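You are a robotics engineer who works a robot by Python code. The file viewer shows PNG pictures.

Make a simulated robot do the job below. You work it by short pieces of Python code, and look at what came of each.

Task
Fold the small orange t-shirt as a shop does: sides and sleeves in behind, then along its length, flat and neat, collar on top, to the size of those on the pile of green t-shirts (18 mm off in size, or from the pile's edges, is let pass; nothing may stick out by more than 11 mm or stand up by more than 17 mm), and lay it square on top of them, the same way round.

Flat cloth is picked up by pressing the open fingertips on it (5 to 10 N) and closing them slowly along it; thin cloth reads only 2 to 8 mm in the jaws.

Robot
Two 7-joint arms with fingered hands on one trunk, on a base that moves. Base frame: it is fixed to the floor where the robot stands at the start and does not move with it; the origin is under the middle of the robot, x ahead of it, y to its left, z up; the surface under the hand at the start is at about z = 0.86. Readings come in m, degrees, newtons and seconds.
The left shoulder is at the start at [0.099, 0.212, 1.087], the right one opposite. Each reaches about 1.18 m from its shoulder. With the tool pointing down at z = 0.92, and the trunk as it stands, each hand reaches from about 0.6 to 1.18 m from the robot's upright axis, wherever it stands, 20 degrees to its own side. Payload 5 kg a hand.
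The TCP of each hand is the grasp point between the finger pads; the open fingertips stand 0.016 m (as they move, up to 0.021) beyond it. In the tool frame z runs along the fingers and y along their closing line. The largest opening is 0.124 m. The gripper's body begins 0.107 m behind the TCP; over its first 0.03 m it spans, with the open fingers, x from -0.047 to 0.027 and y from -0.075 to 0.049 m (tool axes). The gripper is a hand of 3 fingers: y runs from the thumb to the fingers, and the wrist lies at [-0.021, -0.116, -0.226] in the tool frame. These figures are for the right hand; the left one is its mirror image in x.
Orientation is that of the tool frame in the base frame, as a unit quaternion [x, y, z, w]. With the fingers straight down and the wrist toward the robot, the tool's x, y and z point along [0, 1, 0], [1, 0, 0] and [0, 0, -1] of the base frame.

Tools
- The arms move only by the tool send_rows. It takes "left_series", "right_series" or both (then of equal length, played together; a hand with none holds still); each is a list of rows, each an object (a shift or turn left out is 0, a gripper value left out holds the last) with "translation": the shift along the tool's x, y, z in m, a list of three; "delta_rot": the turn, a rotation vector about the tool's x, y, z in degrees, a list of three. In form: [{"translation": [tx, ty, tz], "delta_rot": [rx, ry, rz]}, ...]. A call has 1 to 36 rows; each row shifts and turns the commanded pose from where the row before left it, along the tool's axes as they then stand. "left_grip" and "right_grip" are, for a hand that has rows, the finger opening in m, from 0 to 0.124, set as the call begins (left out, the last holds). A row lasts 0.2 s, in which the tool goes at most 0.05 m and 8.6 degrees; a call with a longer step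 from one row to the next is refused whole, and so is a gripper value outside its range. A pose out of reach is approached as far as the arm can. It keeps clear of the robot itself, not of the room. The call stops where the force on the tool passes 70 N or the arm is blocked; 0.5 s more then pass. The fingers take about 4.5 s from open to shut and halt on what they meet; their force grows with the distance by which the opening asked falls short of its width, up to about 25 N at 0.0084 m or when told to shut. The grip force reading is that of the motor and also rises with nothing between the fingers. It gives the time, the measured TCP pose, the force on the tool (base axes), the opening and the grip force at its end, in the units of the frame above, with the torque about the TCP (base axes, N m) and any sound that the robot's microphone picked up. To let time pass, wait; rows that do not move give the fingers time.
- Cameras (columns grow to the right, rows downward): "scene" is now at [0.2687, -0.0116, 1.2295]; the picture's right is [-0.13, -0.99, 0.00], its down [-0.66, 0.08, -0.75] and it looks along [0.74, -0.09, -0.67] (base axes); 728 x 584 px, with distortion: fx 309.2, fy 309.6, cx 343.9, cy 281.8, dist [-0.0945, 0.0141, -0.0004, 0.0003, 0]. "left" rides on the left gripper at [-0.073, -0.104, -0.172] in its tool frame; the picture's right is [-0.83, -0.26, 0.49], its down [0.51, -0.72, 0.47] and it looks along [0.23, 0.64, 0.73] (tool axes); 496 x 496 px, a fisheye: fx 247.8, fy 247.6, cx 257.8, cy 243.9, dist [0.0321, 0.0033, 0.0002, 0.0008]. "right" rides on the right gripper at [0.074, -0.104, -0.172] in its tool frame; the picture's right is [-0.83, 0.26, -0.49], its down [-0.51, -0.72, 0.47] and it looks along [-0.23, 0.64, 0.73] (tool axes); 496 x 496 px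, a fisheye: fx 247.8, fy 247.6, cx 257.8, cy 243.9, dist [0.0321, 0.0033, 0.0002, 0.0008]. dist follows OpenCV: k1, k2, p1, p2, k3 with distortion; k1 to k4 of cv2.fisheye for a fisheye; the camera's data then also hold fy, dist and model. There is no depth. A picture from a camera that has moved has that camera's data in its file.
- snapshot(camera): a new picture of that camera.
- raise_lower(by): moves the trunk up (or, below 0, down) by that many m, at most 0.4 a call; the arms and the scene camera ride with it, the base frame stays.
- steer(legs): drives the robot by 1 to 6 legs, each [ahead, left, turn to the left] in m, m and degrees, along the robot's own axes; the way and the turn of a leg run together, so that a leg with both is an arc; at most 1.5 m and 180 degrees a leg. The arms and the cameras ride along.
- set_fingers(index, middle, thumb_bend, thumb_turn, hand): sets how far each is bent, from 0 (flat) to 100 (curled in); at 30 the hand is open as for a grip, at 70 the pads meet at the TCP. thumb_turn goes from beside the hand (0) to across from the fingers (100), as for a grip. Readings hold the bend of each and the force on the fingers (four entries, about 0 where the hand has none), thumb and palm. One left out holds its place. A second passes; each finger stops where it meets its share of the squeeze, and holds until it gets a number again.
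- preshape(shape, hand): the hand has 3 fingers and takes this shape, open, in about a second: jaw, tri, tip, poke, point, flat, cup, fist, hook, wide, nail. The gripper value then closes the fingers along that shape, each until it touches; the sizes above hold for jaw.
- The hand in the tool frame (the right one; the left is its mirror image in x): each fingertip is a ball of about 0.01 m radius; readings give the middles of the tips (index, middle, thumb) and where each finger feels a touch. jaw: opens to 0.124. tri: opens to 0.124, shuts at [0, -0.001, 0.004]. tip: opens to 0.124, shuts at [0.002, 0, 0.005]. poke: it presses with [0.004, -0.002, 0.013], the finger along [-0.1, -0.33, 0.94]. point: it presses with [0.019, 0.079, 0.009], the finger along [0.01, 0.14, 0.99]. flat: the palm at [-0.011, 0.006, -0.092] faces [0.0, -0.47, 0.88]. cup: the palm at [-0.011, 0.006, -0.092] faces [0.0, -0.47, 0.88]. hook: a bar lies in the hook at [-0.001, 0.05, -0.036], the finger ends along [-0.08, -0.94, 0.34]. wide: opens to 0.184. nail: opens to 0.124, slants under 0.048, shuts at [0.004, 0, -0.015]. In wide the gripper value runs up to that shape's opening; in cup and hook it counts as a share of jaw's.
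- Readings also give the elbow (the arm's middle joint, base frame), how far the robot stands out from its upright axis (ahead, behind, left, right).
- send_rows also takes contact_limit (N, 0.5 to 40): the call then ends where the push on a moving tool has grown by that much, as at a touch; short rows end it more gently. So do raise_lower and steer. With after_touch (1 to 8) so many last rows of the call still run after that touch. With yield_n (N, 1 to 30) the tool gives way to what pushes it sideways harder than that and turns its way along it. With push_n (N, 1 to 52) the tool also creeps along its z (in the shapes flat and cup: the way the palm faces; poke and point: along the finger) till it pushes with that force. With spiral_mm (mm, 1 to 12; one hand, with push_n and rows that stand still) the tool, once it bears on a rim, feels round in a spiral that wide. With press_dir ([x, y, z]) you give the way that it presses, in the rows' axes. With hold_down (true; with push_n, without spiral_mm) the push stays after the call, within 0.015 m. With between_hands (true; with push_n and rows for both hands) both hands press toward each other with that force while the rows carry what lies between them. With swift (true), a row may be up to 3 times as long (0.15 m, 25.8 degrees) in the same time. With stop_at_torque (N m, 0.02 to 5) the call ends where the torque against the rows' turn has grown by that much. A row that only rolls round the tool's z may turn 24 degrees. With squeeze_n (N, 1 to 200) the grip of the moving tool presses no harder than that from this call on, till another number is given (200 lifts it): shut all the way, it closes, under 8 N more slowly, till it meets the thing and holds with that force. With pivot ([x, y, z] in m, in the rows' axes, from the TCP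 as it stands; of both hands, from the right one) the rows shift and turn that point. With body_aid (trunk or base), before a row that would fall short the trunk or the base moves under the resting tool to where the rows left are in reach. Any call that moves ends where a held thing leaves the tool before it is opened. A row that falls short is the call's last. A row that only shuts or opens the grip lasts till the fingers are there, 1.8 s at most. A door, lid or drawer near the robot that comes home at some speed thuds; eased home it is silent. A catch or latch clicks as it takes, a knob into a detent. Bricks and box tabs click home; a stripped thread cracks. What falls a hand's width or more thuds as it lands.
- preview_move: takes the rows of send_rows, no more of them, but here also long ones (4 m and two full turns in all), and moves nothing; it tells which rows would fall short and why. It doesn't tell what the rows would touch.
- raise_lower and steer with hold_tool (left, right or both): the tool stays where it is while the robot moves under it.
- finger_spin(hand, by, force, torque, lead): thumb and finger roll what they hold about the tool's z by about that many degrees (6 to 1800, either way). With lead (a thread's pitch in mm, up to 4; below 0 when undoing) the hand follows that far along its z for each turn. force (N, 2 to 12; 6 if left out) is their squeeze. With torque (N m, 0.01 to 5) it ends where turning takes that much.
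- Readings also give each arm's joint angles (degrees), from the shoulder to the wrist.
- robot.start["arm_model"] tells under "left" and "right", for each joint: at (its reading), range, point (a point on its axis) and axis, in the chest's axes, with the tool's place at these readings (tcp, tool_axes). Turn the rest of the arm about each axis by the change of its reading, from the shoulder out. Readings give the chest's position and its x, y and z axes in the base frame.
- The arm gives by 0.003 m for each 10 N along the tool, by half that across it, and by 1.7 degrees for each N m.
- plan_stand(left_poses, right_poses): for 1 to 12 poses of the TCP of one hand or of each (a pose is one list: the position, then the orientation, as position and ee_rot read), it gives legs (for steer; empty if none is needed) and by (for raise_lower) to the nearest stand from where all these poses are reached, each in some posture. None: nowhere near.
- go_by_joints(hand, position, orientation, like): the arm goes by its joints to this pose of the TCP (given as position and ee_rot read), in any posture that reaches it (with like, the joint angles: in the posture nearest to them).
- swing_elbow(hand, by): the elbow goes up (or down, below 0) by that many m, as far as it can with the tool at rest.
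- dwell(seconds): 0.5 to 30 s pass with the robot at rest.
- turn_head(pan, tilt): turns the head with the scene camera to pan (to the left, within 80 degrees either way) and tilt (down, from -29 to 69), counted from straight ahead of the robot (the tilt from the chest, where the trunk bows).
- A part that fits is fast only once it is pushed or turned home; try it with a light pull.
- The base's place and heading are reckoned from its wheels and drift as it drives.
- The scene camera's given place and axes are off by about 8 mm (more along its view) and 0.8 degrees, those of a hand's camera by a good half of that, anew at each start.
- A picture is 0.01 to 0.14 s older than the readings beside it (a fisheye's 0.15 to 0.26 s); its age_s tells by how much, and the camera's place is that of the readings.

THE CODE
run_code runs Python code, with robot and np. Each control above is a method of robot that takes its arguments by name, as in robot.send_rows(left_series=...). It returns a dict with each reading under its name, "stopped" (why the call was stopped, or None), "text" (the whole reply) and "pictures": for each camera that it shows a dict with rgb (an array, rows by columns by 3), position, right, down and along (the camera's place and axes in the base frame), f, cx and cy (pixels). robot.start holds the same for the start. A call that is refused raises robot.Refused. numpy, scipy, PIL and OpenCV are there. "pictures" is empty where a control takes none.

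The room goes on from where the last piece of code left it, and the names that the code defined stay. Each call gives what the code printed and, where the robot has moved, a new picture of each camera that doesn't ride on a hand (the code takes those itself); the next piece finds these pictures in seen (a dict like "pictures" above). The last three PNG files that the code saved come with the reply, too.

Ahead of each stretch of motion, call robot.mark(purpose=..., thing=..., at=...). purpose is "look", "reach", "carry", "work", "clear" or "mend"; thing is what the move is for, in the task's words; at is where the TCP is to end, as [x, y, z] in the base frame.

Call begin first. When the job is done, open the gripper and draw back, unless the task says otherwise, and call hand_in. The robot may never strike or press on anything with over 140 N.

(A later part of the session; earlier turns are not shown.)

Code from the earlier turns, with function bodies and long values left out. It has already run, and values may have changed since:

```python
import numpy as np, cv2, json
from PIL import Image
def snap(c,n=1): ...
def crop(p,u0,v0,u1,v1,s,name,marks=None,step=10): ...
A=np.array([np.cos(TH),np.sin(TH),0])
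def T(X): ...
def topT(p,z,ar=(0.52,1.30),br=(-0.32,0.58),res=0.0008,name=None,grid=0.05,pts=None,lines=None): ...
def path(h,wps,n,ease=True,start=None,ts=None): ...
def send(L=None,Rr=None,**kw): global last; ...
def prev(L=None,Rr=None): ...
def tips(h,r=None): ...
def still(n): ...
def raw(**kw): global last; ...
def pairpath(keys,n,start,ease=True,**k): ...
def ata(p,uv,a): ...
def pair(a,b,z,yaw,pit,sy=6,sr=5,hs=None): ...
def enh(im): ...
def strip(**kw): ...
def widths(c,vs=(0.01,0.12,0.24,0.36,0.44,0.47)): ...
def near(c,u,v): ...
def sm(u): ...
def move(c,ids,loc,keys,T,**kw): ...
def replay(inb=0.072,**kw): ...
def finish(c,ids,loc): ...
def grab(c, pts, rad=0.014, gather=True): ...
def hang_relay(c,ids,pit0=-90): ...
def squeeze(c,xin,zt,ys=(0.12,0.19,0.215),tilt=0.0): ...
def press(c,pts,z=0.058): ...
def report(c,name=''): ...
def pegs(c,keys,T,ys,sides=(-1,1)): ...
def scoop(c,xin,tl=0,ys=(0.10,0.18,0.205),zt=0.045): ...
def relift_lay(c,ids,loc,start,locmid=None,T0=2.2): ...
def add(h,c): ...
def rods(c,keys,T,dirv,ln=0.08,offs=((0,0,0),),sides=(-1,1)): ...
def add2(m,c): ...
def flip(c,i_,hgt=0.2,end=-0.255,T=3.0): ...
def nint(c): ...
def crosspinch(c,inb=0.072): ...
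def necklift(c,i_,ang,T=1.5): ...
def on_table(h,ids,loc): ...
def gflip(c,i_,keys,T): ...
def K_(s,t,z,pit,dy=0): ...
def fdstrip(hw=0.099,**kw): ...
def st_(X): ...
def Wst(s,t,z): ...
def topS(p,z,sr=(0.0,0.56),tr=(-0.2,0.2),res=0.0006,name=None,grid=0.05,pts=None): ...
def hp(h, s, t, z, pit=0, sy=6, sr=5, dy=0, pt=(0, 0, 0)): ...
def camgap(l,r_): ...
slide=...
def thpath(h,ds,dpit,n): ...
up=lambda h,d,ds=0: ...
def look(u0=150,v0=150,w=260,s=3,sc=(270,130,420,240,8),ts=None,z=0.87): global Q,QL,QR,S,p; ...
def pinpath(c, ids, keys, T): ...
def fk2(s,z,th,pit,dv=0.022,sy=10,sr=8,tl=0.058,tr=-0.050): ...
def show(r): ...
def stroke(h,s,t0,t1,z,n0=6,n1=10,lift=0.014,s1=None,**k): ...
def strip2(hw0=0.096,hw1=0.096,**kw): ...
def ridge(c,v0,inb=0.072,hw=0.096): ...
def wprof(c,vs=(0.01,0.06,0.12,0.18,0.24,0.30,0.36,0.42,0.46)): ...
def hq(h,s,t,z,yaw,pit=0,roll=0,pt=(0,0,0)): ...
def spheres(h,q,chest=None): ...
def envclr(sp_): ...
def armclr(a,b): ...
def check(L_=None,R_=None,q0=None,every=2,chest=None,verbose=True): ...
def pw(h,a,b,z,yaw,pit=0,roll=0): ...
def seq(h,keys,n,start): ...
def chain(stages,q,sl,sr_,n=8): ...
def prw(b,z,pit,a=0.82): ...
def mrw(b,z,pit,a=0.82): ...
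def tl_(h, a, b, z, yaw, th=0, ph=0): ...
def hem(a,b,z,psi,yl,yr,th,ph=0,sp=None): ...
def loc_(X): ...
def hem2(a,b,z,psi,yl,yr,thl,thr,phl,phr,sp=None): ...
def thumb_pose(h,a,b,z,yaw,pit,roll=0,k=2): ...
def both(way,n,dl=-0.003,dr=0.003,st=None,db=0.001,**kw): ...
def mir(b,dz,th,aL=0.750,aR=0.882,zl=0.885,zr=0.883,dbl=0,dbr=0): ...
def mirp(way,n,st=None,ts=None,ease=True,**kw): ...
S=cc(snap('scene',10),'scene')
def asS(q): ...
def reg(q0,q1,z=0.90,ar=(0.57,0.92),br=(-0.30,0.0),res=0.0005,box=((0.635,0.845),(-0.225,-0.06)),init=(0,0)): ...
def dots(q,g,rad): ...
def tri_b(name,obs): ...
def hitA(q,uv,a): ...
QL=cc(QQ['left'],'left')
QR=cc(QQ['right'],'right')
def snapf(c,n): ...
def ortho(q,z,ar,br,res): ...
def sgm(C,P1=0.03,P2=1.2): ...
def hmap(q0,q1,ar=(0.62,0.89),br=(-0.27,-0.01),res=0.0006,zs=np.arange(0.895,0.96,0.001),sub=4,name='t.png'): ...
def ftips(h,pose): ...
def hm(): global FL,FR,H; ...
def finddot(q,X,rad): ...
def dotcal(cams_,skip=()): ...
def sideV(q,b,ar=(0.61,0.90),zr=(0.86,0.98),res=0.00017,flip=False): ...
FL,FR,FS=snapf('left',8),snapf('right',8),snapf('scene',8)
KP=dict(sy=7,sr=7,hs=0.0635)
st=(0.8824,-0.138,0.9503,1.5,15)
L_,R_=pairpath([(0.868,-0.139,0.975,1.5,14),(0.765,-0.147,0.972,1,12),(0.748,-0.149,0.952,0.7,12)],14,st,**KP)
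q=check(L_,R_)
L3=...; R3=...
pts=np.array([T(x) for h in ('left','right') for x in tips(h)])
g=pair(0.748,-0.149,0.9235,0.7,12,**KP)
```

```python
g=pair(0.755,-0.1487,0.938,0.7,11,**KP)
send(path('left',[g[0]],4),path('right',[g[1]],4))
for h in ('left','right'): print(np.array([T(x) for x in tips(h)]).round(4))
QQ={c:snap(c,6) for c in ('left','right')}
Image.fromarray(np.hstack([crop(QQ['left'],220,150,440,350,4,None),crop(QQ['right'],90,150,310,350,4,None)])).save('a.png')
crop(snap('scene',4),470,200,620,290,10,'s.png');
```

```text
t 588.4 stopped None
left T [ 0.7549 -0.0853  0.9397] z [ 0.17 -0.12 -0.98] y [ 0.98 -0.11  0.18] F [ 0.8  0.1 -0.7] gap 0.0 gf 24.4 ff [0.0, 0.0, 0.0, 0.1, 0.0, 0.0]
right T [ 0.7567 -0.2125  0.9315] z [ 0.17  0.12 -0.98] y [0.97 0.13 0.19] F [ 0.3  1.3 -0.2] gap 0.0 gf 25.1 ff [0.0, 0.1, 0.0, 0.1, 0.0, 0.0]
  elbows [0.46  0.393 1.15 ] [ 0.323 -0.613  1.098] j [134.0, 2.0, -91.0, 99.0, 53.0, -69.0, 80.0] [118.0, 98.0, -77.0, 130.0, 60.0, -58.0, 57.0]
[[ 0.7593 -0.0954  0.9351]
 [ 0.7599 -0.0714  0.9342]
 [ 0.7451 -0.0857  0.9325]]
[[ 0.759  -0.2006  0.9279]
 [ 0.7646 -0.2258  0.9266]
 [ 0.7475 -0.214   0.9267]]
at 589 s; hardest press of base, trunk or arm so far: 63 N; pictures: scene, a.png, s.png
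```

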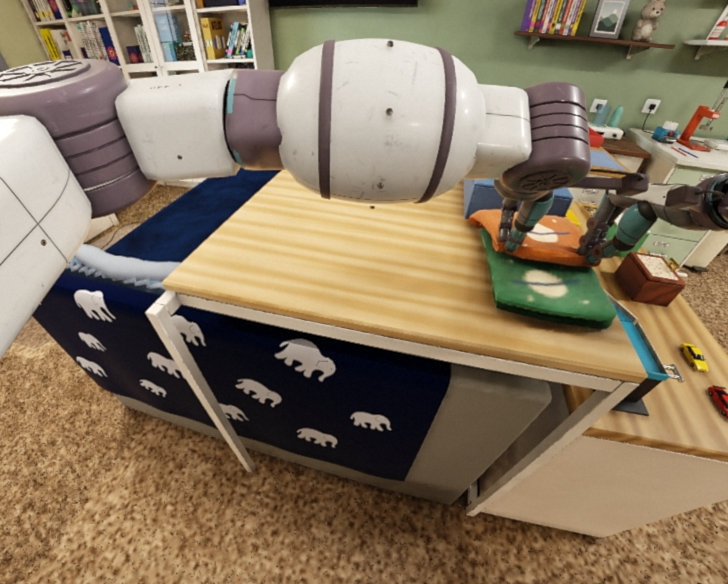

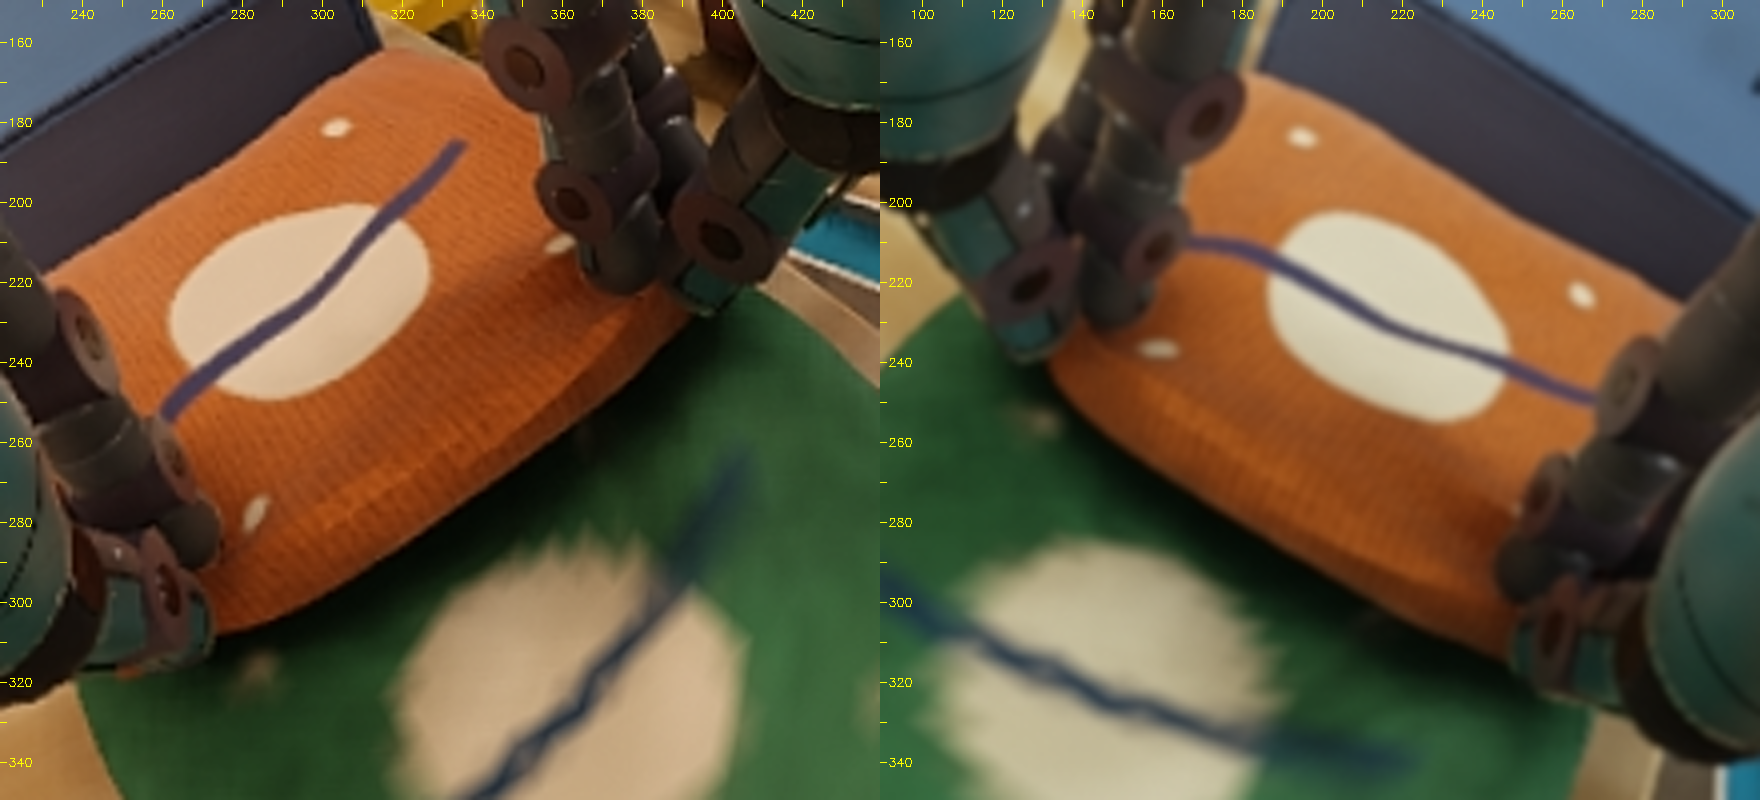

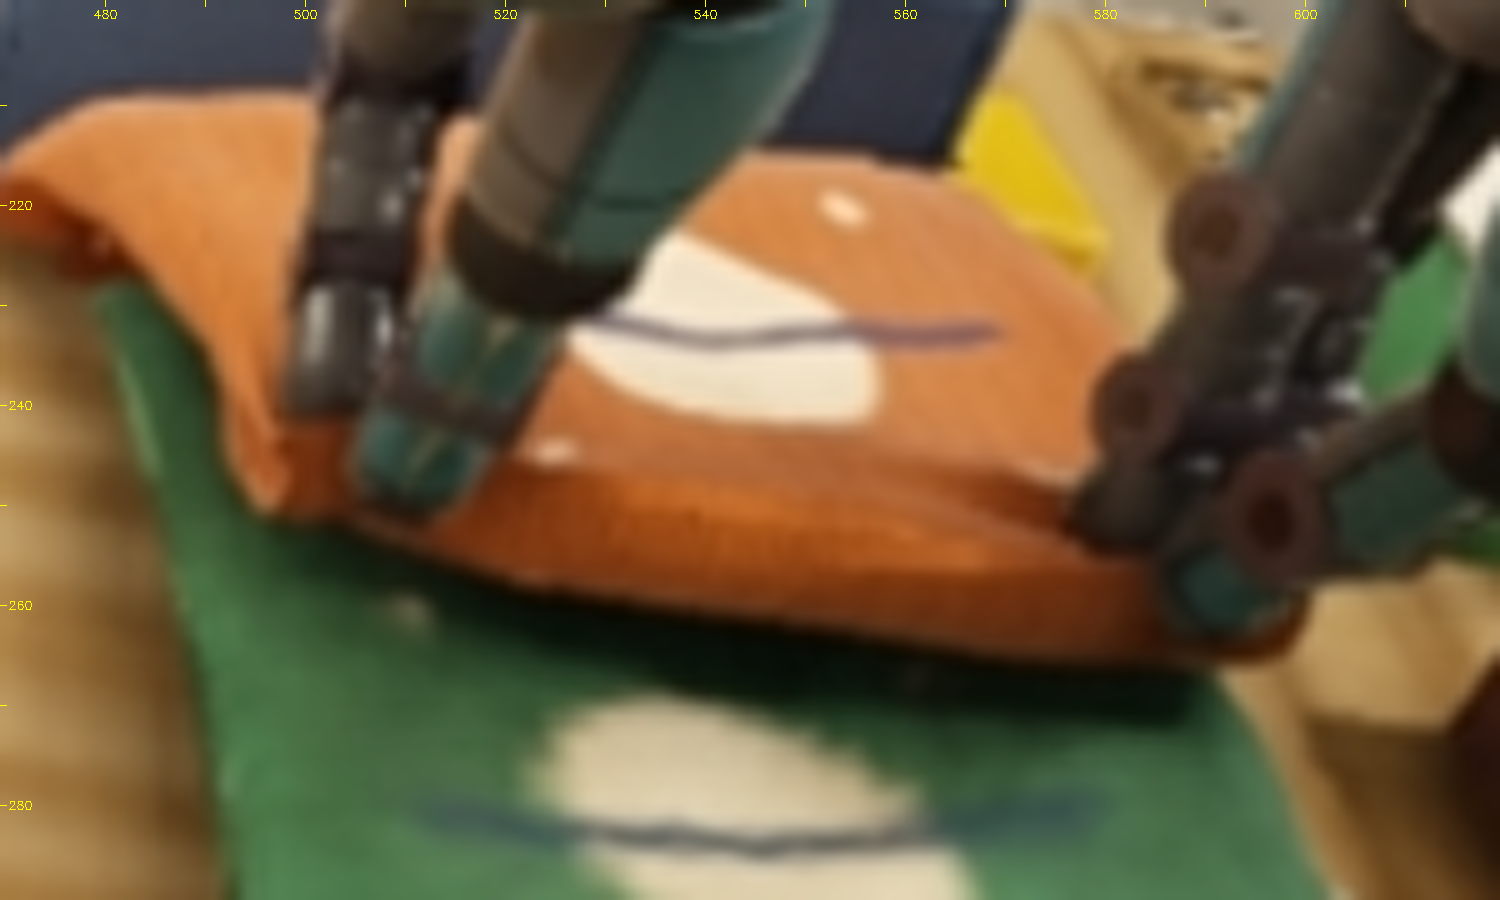

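```python
def foldpic(name='b.png',ar=(0.60,0.92)):
    Image.fromarray(np.hstack([topT(q,0.917,ar,(-0.29,0.01),0.0005,None,grid=0.02) for q in (QL,QR,S)])).save(name)
g=pair(0.756,-0.1487,0.926,0.7,6,**KP)
send(path('left',[g[0]],4),path('right',[g[1]],4))
raw(left_series=slide('left',-0.02*A,6,pre=4),right_series=slide('right',-0.02*A,6,pre=4),push_n=4)
for h in ('left','right'): print(np.array([T(x) for x in tips(h)]).round(4))
look(0,100,396,2,sc=(450,170,680,350,6)); foldpic()
FL,FR,FS=snapf('left',4),snapf('right',4),snapf('scene',4)
DOTS={'N':(0.837,-0.09,0.932),'F':(0.85,-0.184,0.928),'N2':(0.743,-0.11,0.925),'F2':(0.757,-0.198,0.92)}
dotcal(dict(S=FS,L=FL,R=FR))
```

```text
t 589.8 stopped None
left T [ 0.7551 -0.0851  0.9298] z [ 0.09 -0.12 -0.99] y [ 0.99 -0.11  0.1 ] F [0.6 0.4 0.8] gap 0.0 gf 25.4 ff [0.0, 0.1, 0.1, 0.1, 0.1, 0.0]
right T [ 0.7558 -0.2126  0.9253] z [ 0.09  0.12 -0.99] y [0.99 0.13 0.1 ] F [0.8 0.7 2.8] gap 0.0 gf 24.5 ff [0.0, 0.0, 0.1, 0.0, 0.0, 0.0]
  elbows [0.462 0.39  1.142] [ 0.336 -0.609  1.096] j [133.0, 1.0, -90.0, 97.0, 57.0, -69.0, 77.0] [118.0, 97.0, -76.0, 128.0, 66.0, -62.0, 54.0]
t 592.4 stopped None
left T [ 0.7366 -0.0845  0.9248] z [ 0.09 -0.12 -0.99] y [ 0.99 -0.11  0.11] F [ 2.8 -0.   2.6] gap 0.0 gf 25.6 ff [0.0, 0.0, 0.0, 0.1, 0.0, 0.0]
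right T [ 0.7373 -0.2119  0.9238] z [ 0.09  0.12 -0.99] y [0.99 0.13 0.11] F [3.5 1.2 4.4] gap 0.0 gf 25.2 ff [0.0, 0.1, 0.0, 0.0, 0.0, 0.0]
  elbows [0.46  0.396 1.138] [ 0.322 -0.614  1.099] j [133.0, 2.0, -90.0, 100.0, 56.0, -70.0, 79.0] [118.0, 98.0, -75.0, 130.0, 65.0, -62.0, 55.0]
[[ 0.7407 -0.0947  0.92  ]
 [ 0.7412 -0.0707  0.9188]
 [ 0.7264 -0.085   0.9184]]
[[ 0.7393 -0.1999  0.9199]
 [ 0.7448 -0.2252  0.9184]
 [ 0.7277 -0.2134  0.9198]]
N [ 0.8172 -0.0954  0.9421] h 38.1 {'L': [-0.1, -0.1], 'R': [-0.0, 0.1]}
F [ 0.8467 -0.1859  0.9283] h 24.3 {'S': [0.5, 0.2], 'L': [-1.0, 0.7], 'R': [0.6, -0.1]}
N2 [ 0.7381 -0.1079  0.9173] h 13.3 {'S': [0.5, 0.2], 'L': [-1.6, 0.9], 'R': [0.9, 0.3]}
F2 [ 0.7557 -0.2002  0.9243] h 20.3 {'S': [0.1, 0.0], 'L': [-0.2, 0.0]}
{'S': array([-0.37, -0.14]), 'L': array([ 0.92, -0.53]), 'R': array([-0.75, -0.1 ])}
at 599 s; hardest press of base, trunk or arm so far: 63 N; pictures: scene, a.png, s.png, b.png
```

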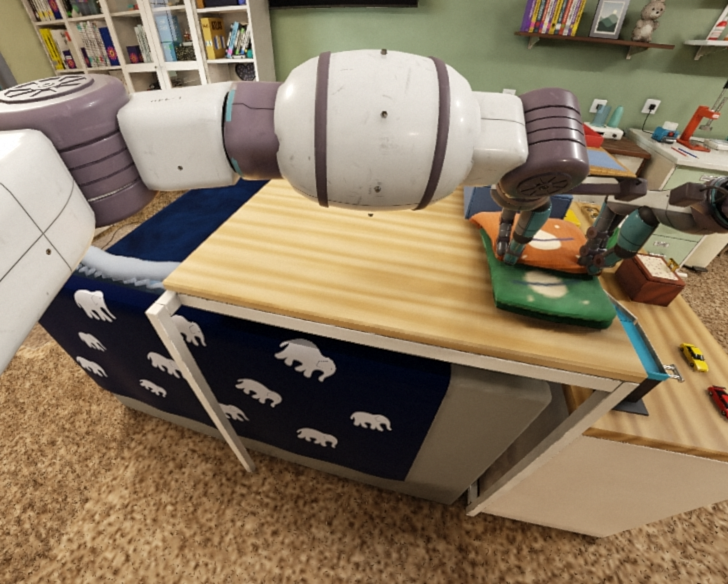

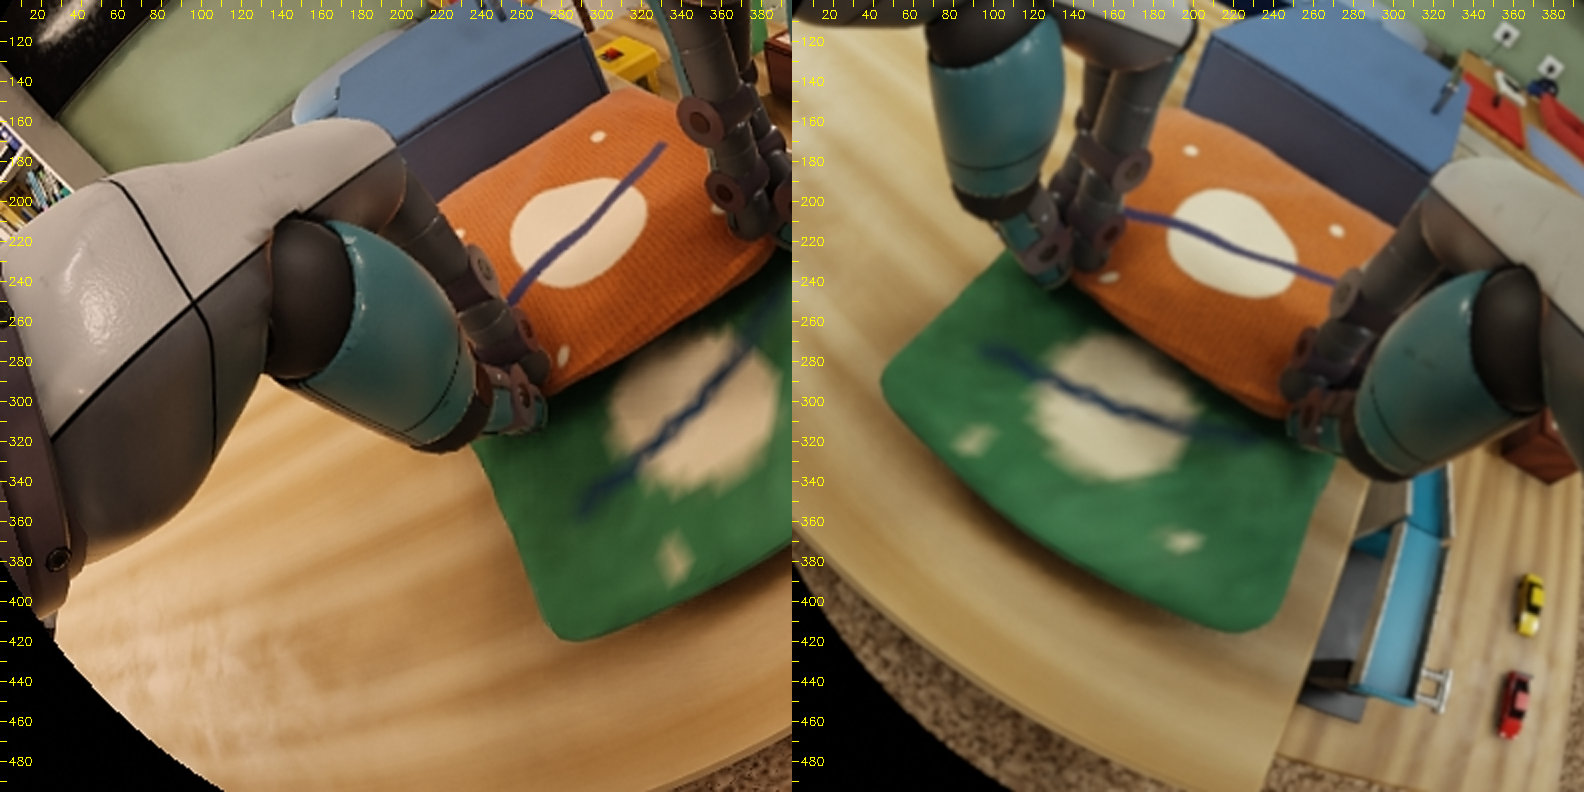

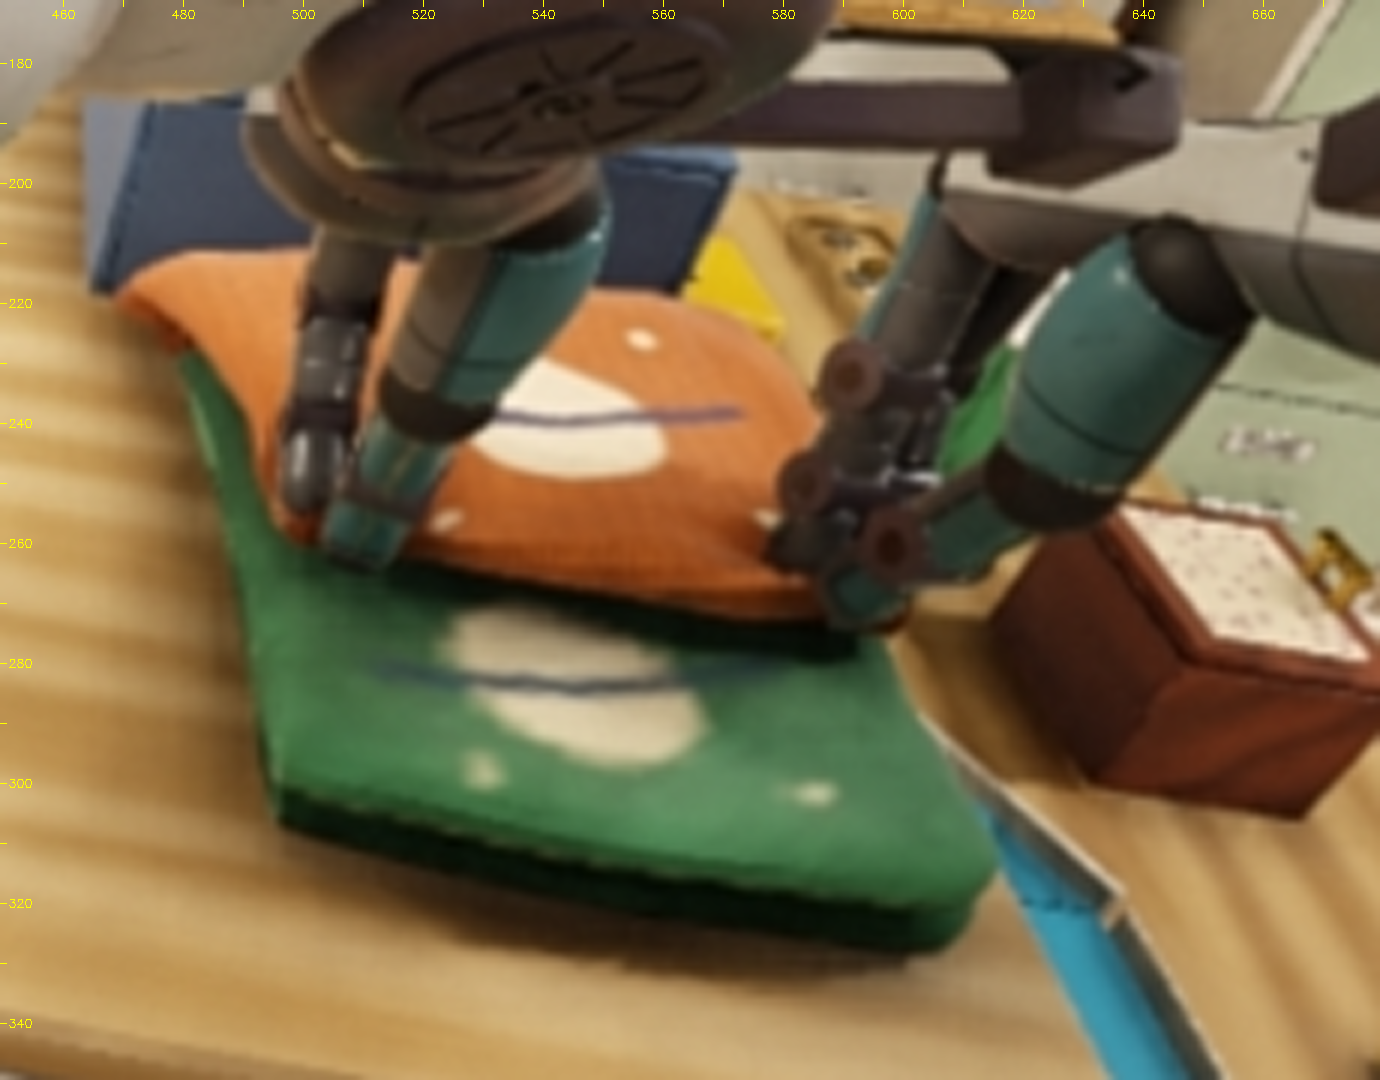

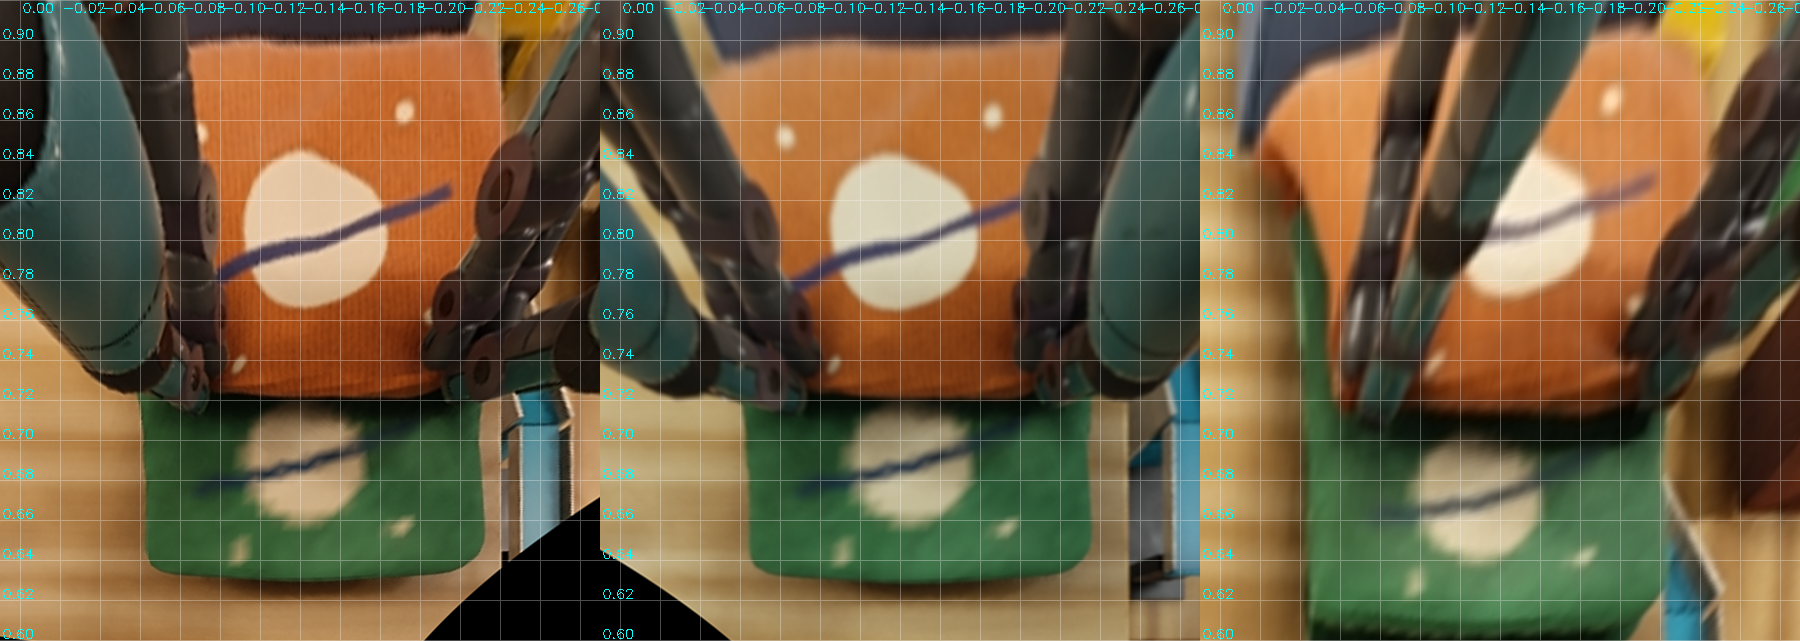

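```python
st=(0.737,-0.1482,0.9243,0.7,6)
L_,R_=pairpath([(0.734,-0.148,0.932,0.6,5),(0.675,-0.147,0.932,0,2)],12,st,**KP)
L3,R3=pairpath([(0.634,-0.146,0.932,-0.3,0)],6,(0.675,-0.147,0.932,0,2),**KP)
check(L_+L3,R_+R3); r_=prev(L_+L3,R_+R3)
robot.mark(purpose='mend',thing='orange t-shirt, drawn back square on the pile',at=[float(v) for v in L3[-1][0]])
send(L_,R_)
look(0,100,396,2,sc=(450,170,680,350,6)); foldpic()
FL,FR,FS=snapf('left',4),snapf('right',4),snapf('scene',4)
DOTS={'N':(0.776,-0.09,0.932),'F':(0.787,-0.185,0.928),'N2':(0.677,-0.107,0.923),'F2':(0.694,-0.198,0.925)}
dotcal(dict(S=FS,L=FL,R=FR))
```

```text
check {'arm': (0.006, 'cam-cam', 0), 'left': (0.072, 'thumb-pile', 0), 'right': (0.066, 'thumb-pile', 0)} ikerr 0.0 q [134.0, 5.0, -88.0, 112.0, 63.0, -77.0, 84.0] [119.0, 105.0, -73.0, 141.0, 73.0, -68.0, 58.0]
every row is in reach
left fingertips at the last pose, as now bent (base frame): [[0.554, -0.328, 0.929], [0.564, -0.305, 0.928], [0.545, -0.312, 0.929]]
right fingertips at the last pose, as now bent (base frame): [[0.512, -0.423, 0.924], [0.507, -0.449, 0.921], [0.497, -0.43, 0.924]]
t 605.9 stopped None
left T [ 0.674  -0.0853  0.9341] z [ 0.02 -0.12 -0.99] y [ 0.99 -0.12  0.04] F [ 0.8  0.1 -0.6] gap 0.0 gf 24.7 ff [0.0, 0.0, 0.0, 0.0, 0.0, 0.0]
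right T [ 0.6739 -0.211   0.927 ] z [ 0.02  0.13 -0.99] y [0.99 0.13 0.04] F [1.7 0.9 1.1] gap 0.0 gf 25.2 ff [0.1, 0.0, 0.0, 0.0, 0.0, 0.0]
  elbows [0.455 0.407 1.149] [ 0.287 -0.624  1.101] j [134.0, 4.0, -88.0, 107.0, 61.0, -75.0, 82.0] [120.0, 103.0, -76.0, 137.0, 70.0, -66.0, 57.0]
N [ 0.759  -0.0966  0.9403] h 36.3 {'L': [-0.2, -0.3], 'R': [-0.2, 0.3]}
F [ 0.7803 -0.1886  0.9259] h 21.9 {'S': [0.5, 0.5], 'L': [-1.1, 0.2], 'R': [0.3, -0.1]}
N2 [ 0.6744 -0.1088  0.9233] h 19.3 {'S': [0.6, 0.4], 'L': [-1.7, 0.5], 'R': [0.7, 0.1]}
F2 [ 0.689  -0.1977  0.9283] h 24.3 {'S': [0.3, 0.1], 'L': [-0.4, 0.0]}
{'S': array([-0.46, -0.34]), 'L': array([ 1.08, -0.23]), 'R': array([-0.5 , -0.01])}
at 606 s; hardest press of base, trunk or arm so far: 63 N; pictures: scene, a.png, s.png, b.png
```

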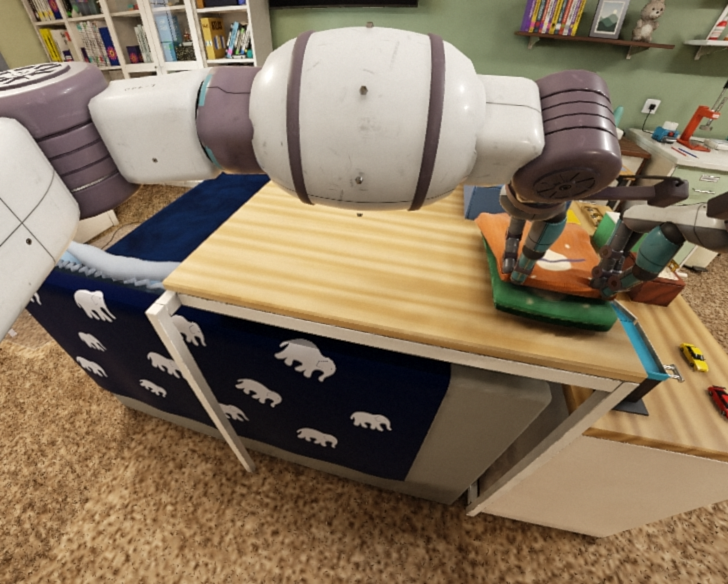

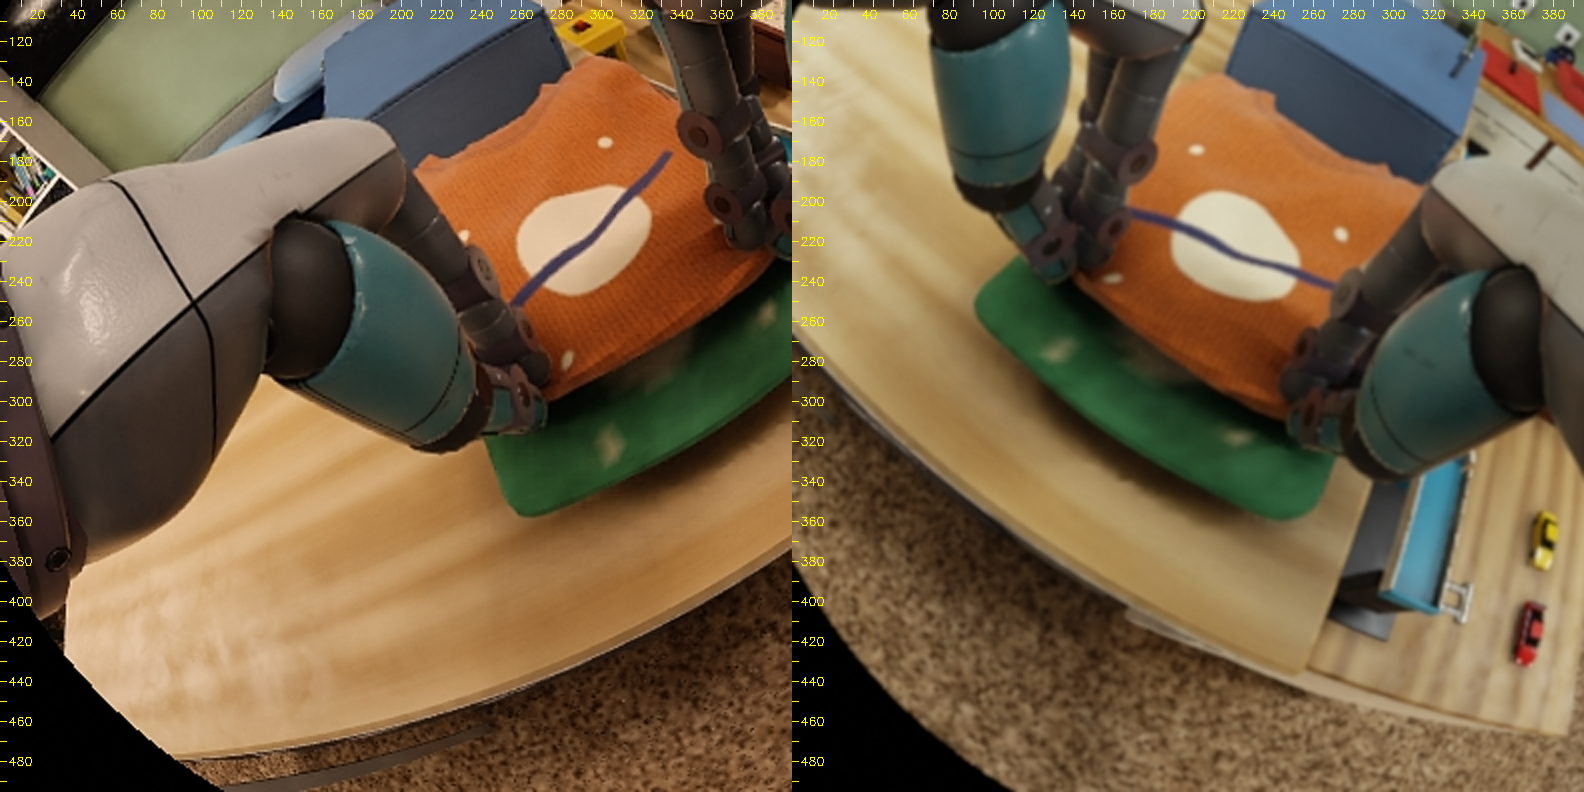

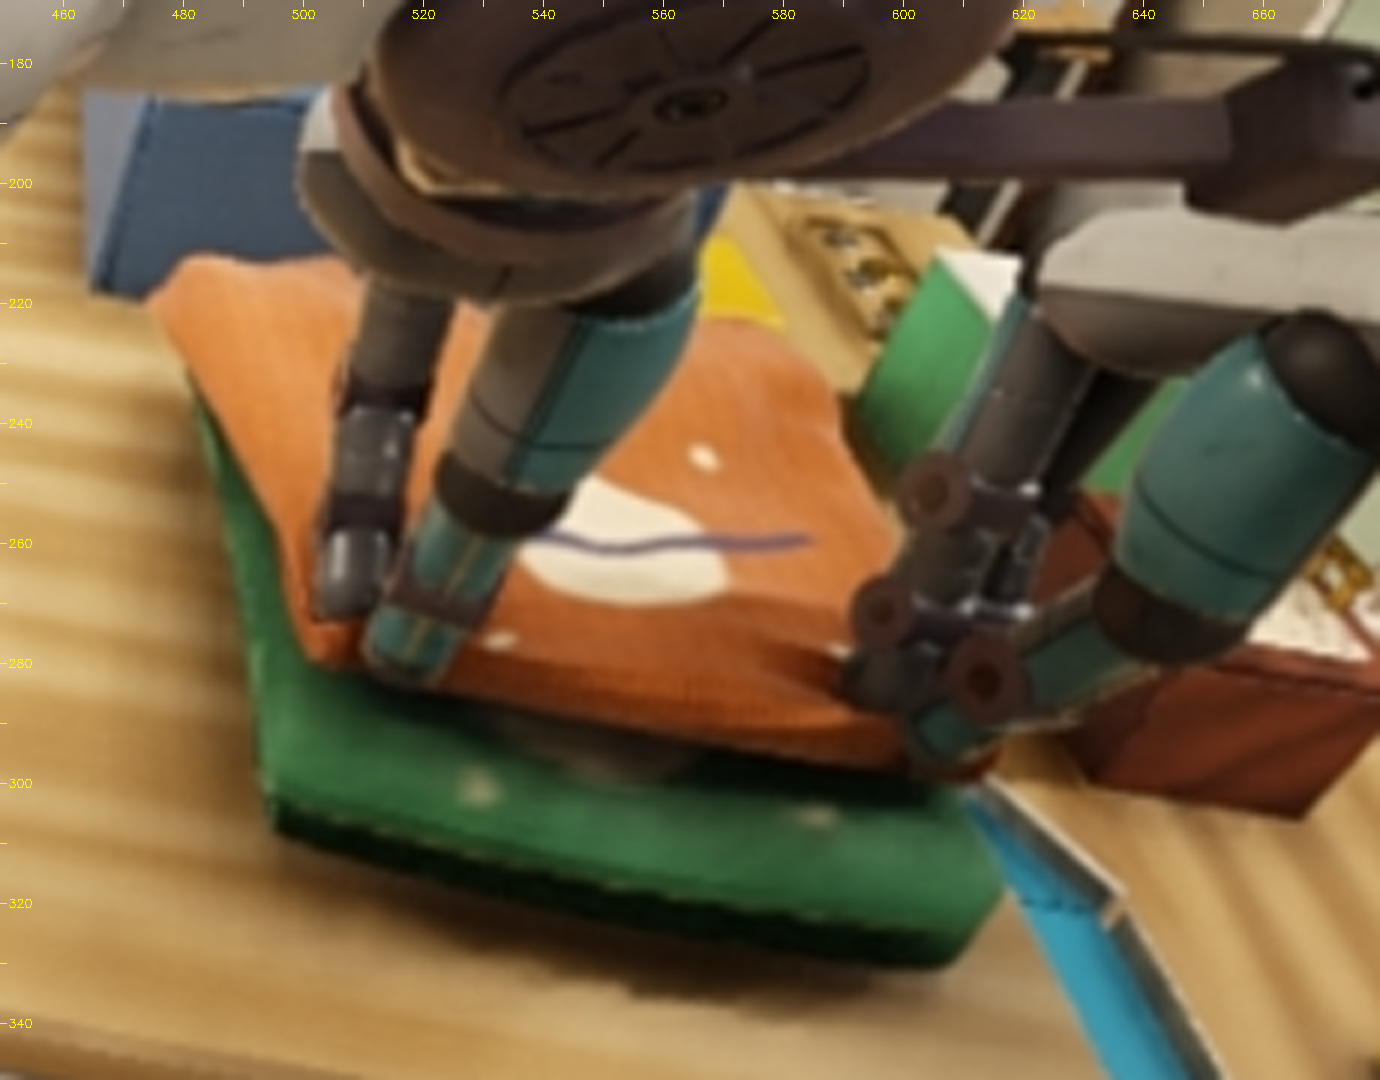

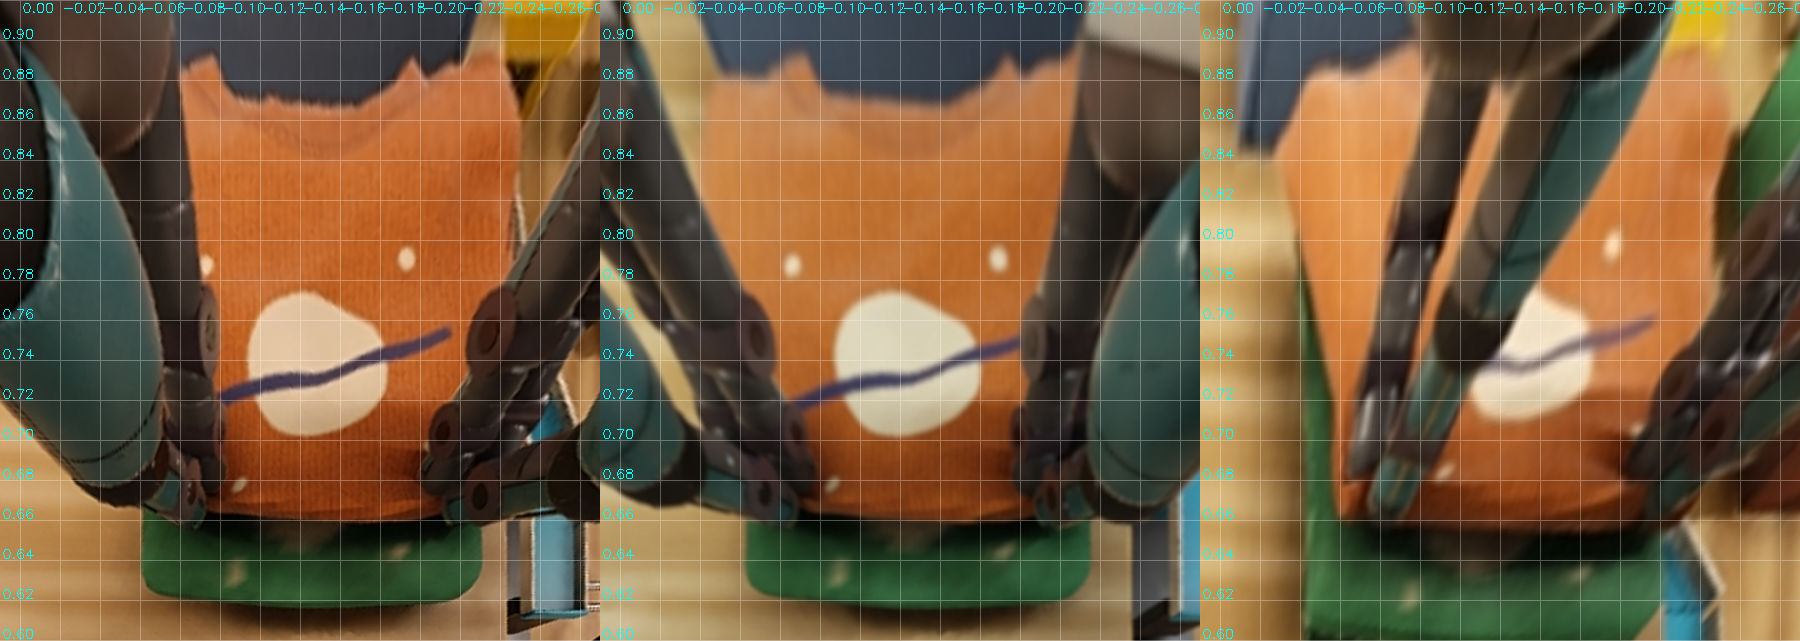

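```python
st=(0.674,-0.148,0.9305,0,2)
L_,R_=pairpath([(0.672,-0.1478,0.94,0,2),(0.634,-0.1465,0.94,-0.3,0)],10,st,**KP)
r_=prev(L_,R_)
send(L_,R_)
look(0,100,396,2,sc=(450,170,680,350,6)); foldpic(ar=(0.58,0.90))
FL,FR,FS=snapf('left',4),snapf('right',4),snapf('scene',4)
DOTS={'N':(0.735,-0.09,0.932),'F':(0.742,-0.187,0.927),'N2':(0.635,-0.107,0.928),'F2':(0.649,-0.197,0.933)}
dotcal(dict(S=FS,L=FL,R=FR))
```

```text
every row is in reach
left fingertips at the last pose, as now bent (base frame): [[0.556, -0.327, 0.938], [0.565, -0.304, 0.937], [0.547, -0.31, 0.938]]
right fingertips at the last pose, as now bent (base frame): [[0.513, -0.423, 0.934], [0.507, -0.449, 0.931], [0.498, -0.43, 0.934]]
t 608.4 stopped None
left T [ 0.6346 -0.0823  0.9427] z [-0.02 -0.12 -0.99] y [ 0.99 -0.12 -0.  ] F [ 1.   0.1 -0.5] gap 0.0 gf 24.8 ff [0.1, 0.1, 0.0, 0.0, 0.0, 0.0]
right T [ 0.6338 -0.2092  0.9373] z [-0.02  0.11 -0.99] y [ 0.99  0.11 -0.01] F [ 0.8  0.3 -0.2] gap 0.0 gf 24.8 ff [0.0, 0.0, 0.0, 0.1, 0.0, 0.0]
  elbows [0.45  0.417 1.157] [ 0.271 -0.627  1.103] j [135.0, 5.0, -87.0, 111.0, 64.0, -77.0, 84.0] [120.0, 105.0, -72.0, 141.0, 74.0, -70.0, 58.0]
N [ 0.7186 -0.0976  0.9403] h 36.3 {'L': [0.0, -0.0], 'R': [-0.0, 0.0]}
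F [ 0.7359 -0.1907  0.9255] h 21.5 {'S': [0.6, 0.5], 'L': [-1.1, 0.5], 'R': [0.5, -0.2]}
N2 [ 0.634  -0.1072  0.9305] h 26.5 {'S': [0.6, 0.5], 'L': [-1.5, 0.6], 'R': [0.8, -0.1]}
F2 [ 0.6487 -0.197   0.9354] h 31.4 {'S': [0.4, 0.2], 'L': [-0.7, -0.0]}
{'S': array([-0.55, -0.4 ]), 'L': array([ 1.09, -0.37]), 'R': array([-0.64,  0.19])}
at 609 s; hardest press of base, trunk or arm so far: 63 N; pictures: scene, a.png, s.png, b.png
```

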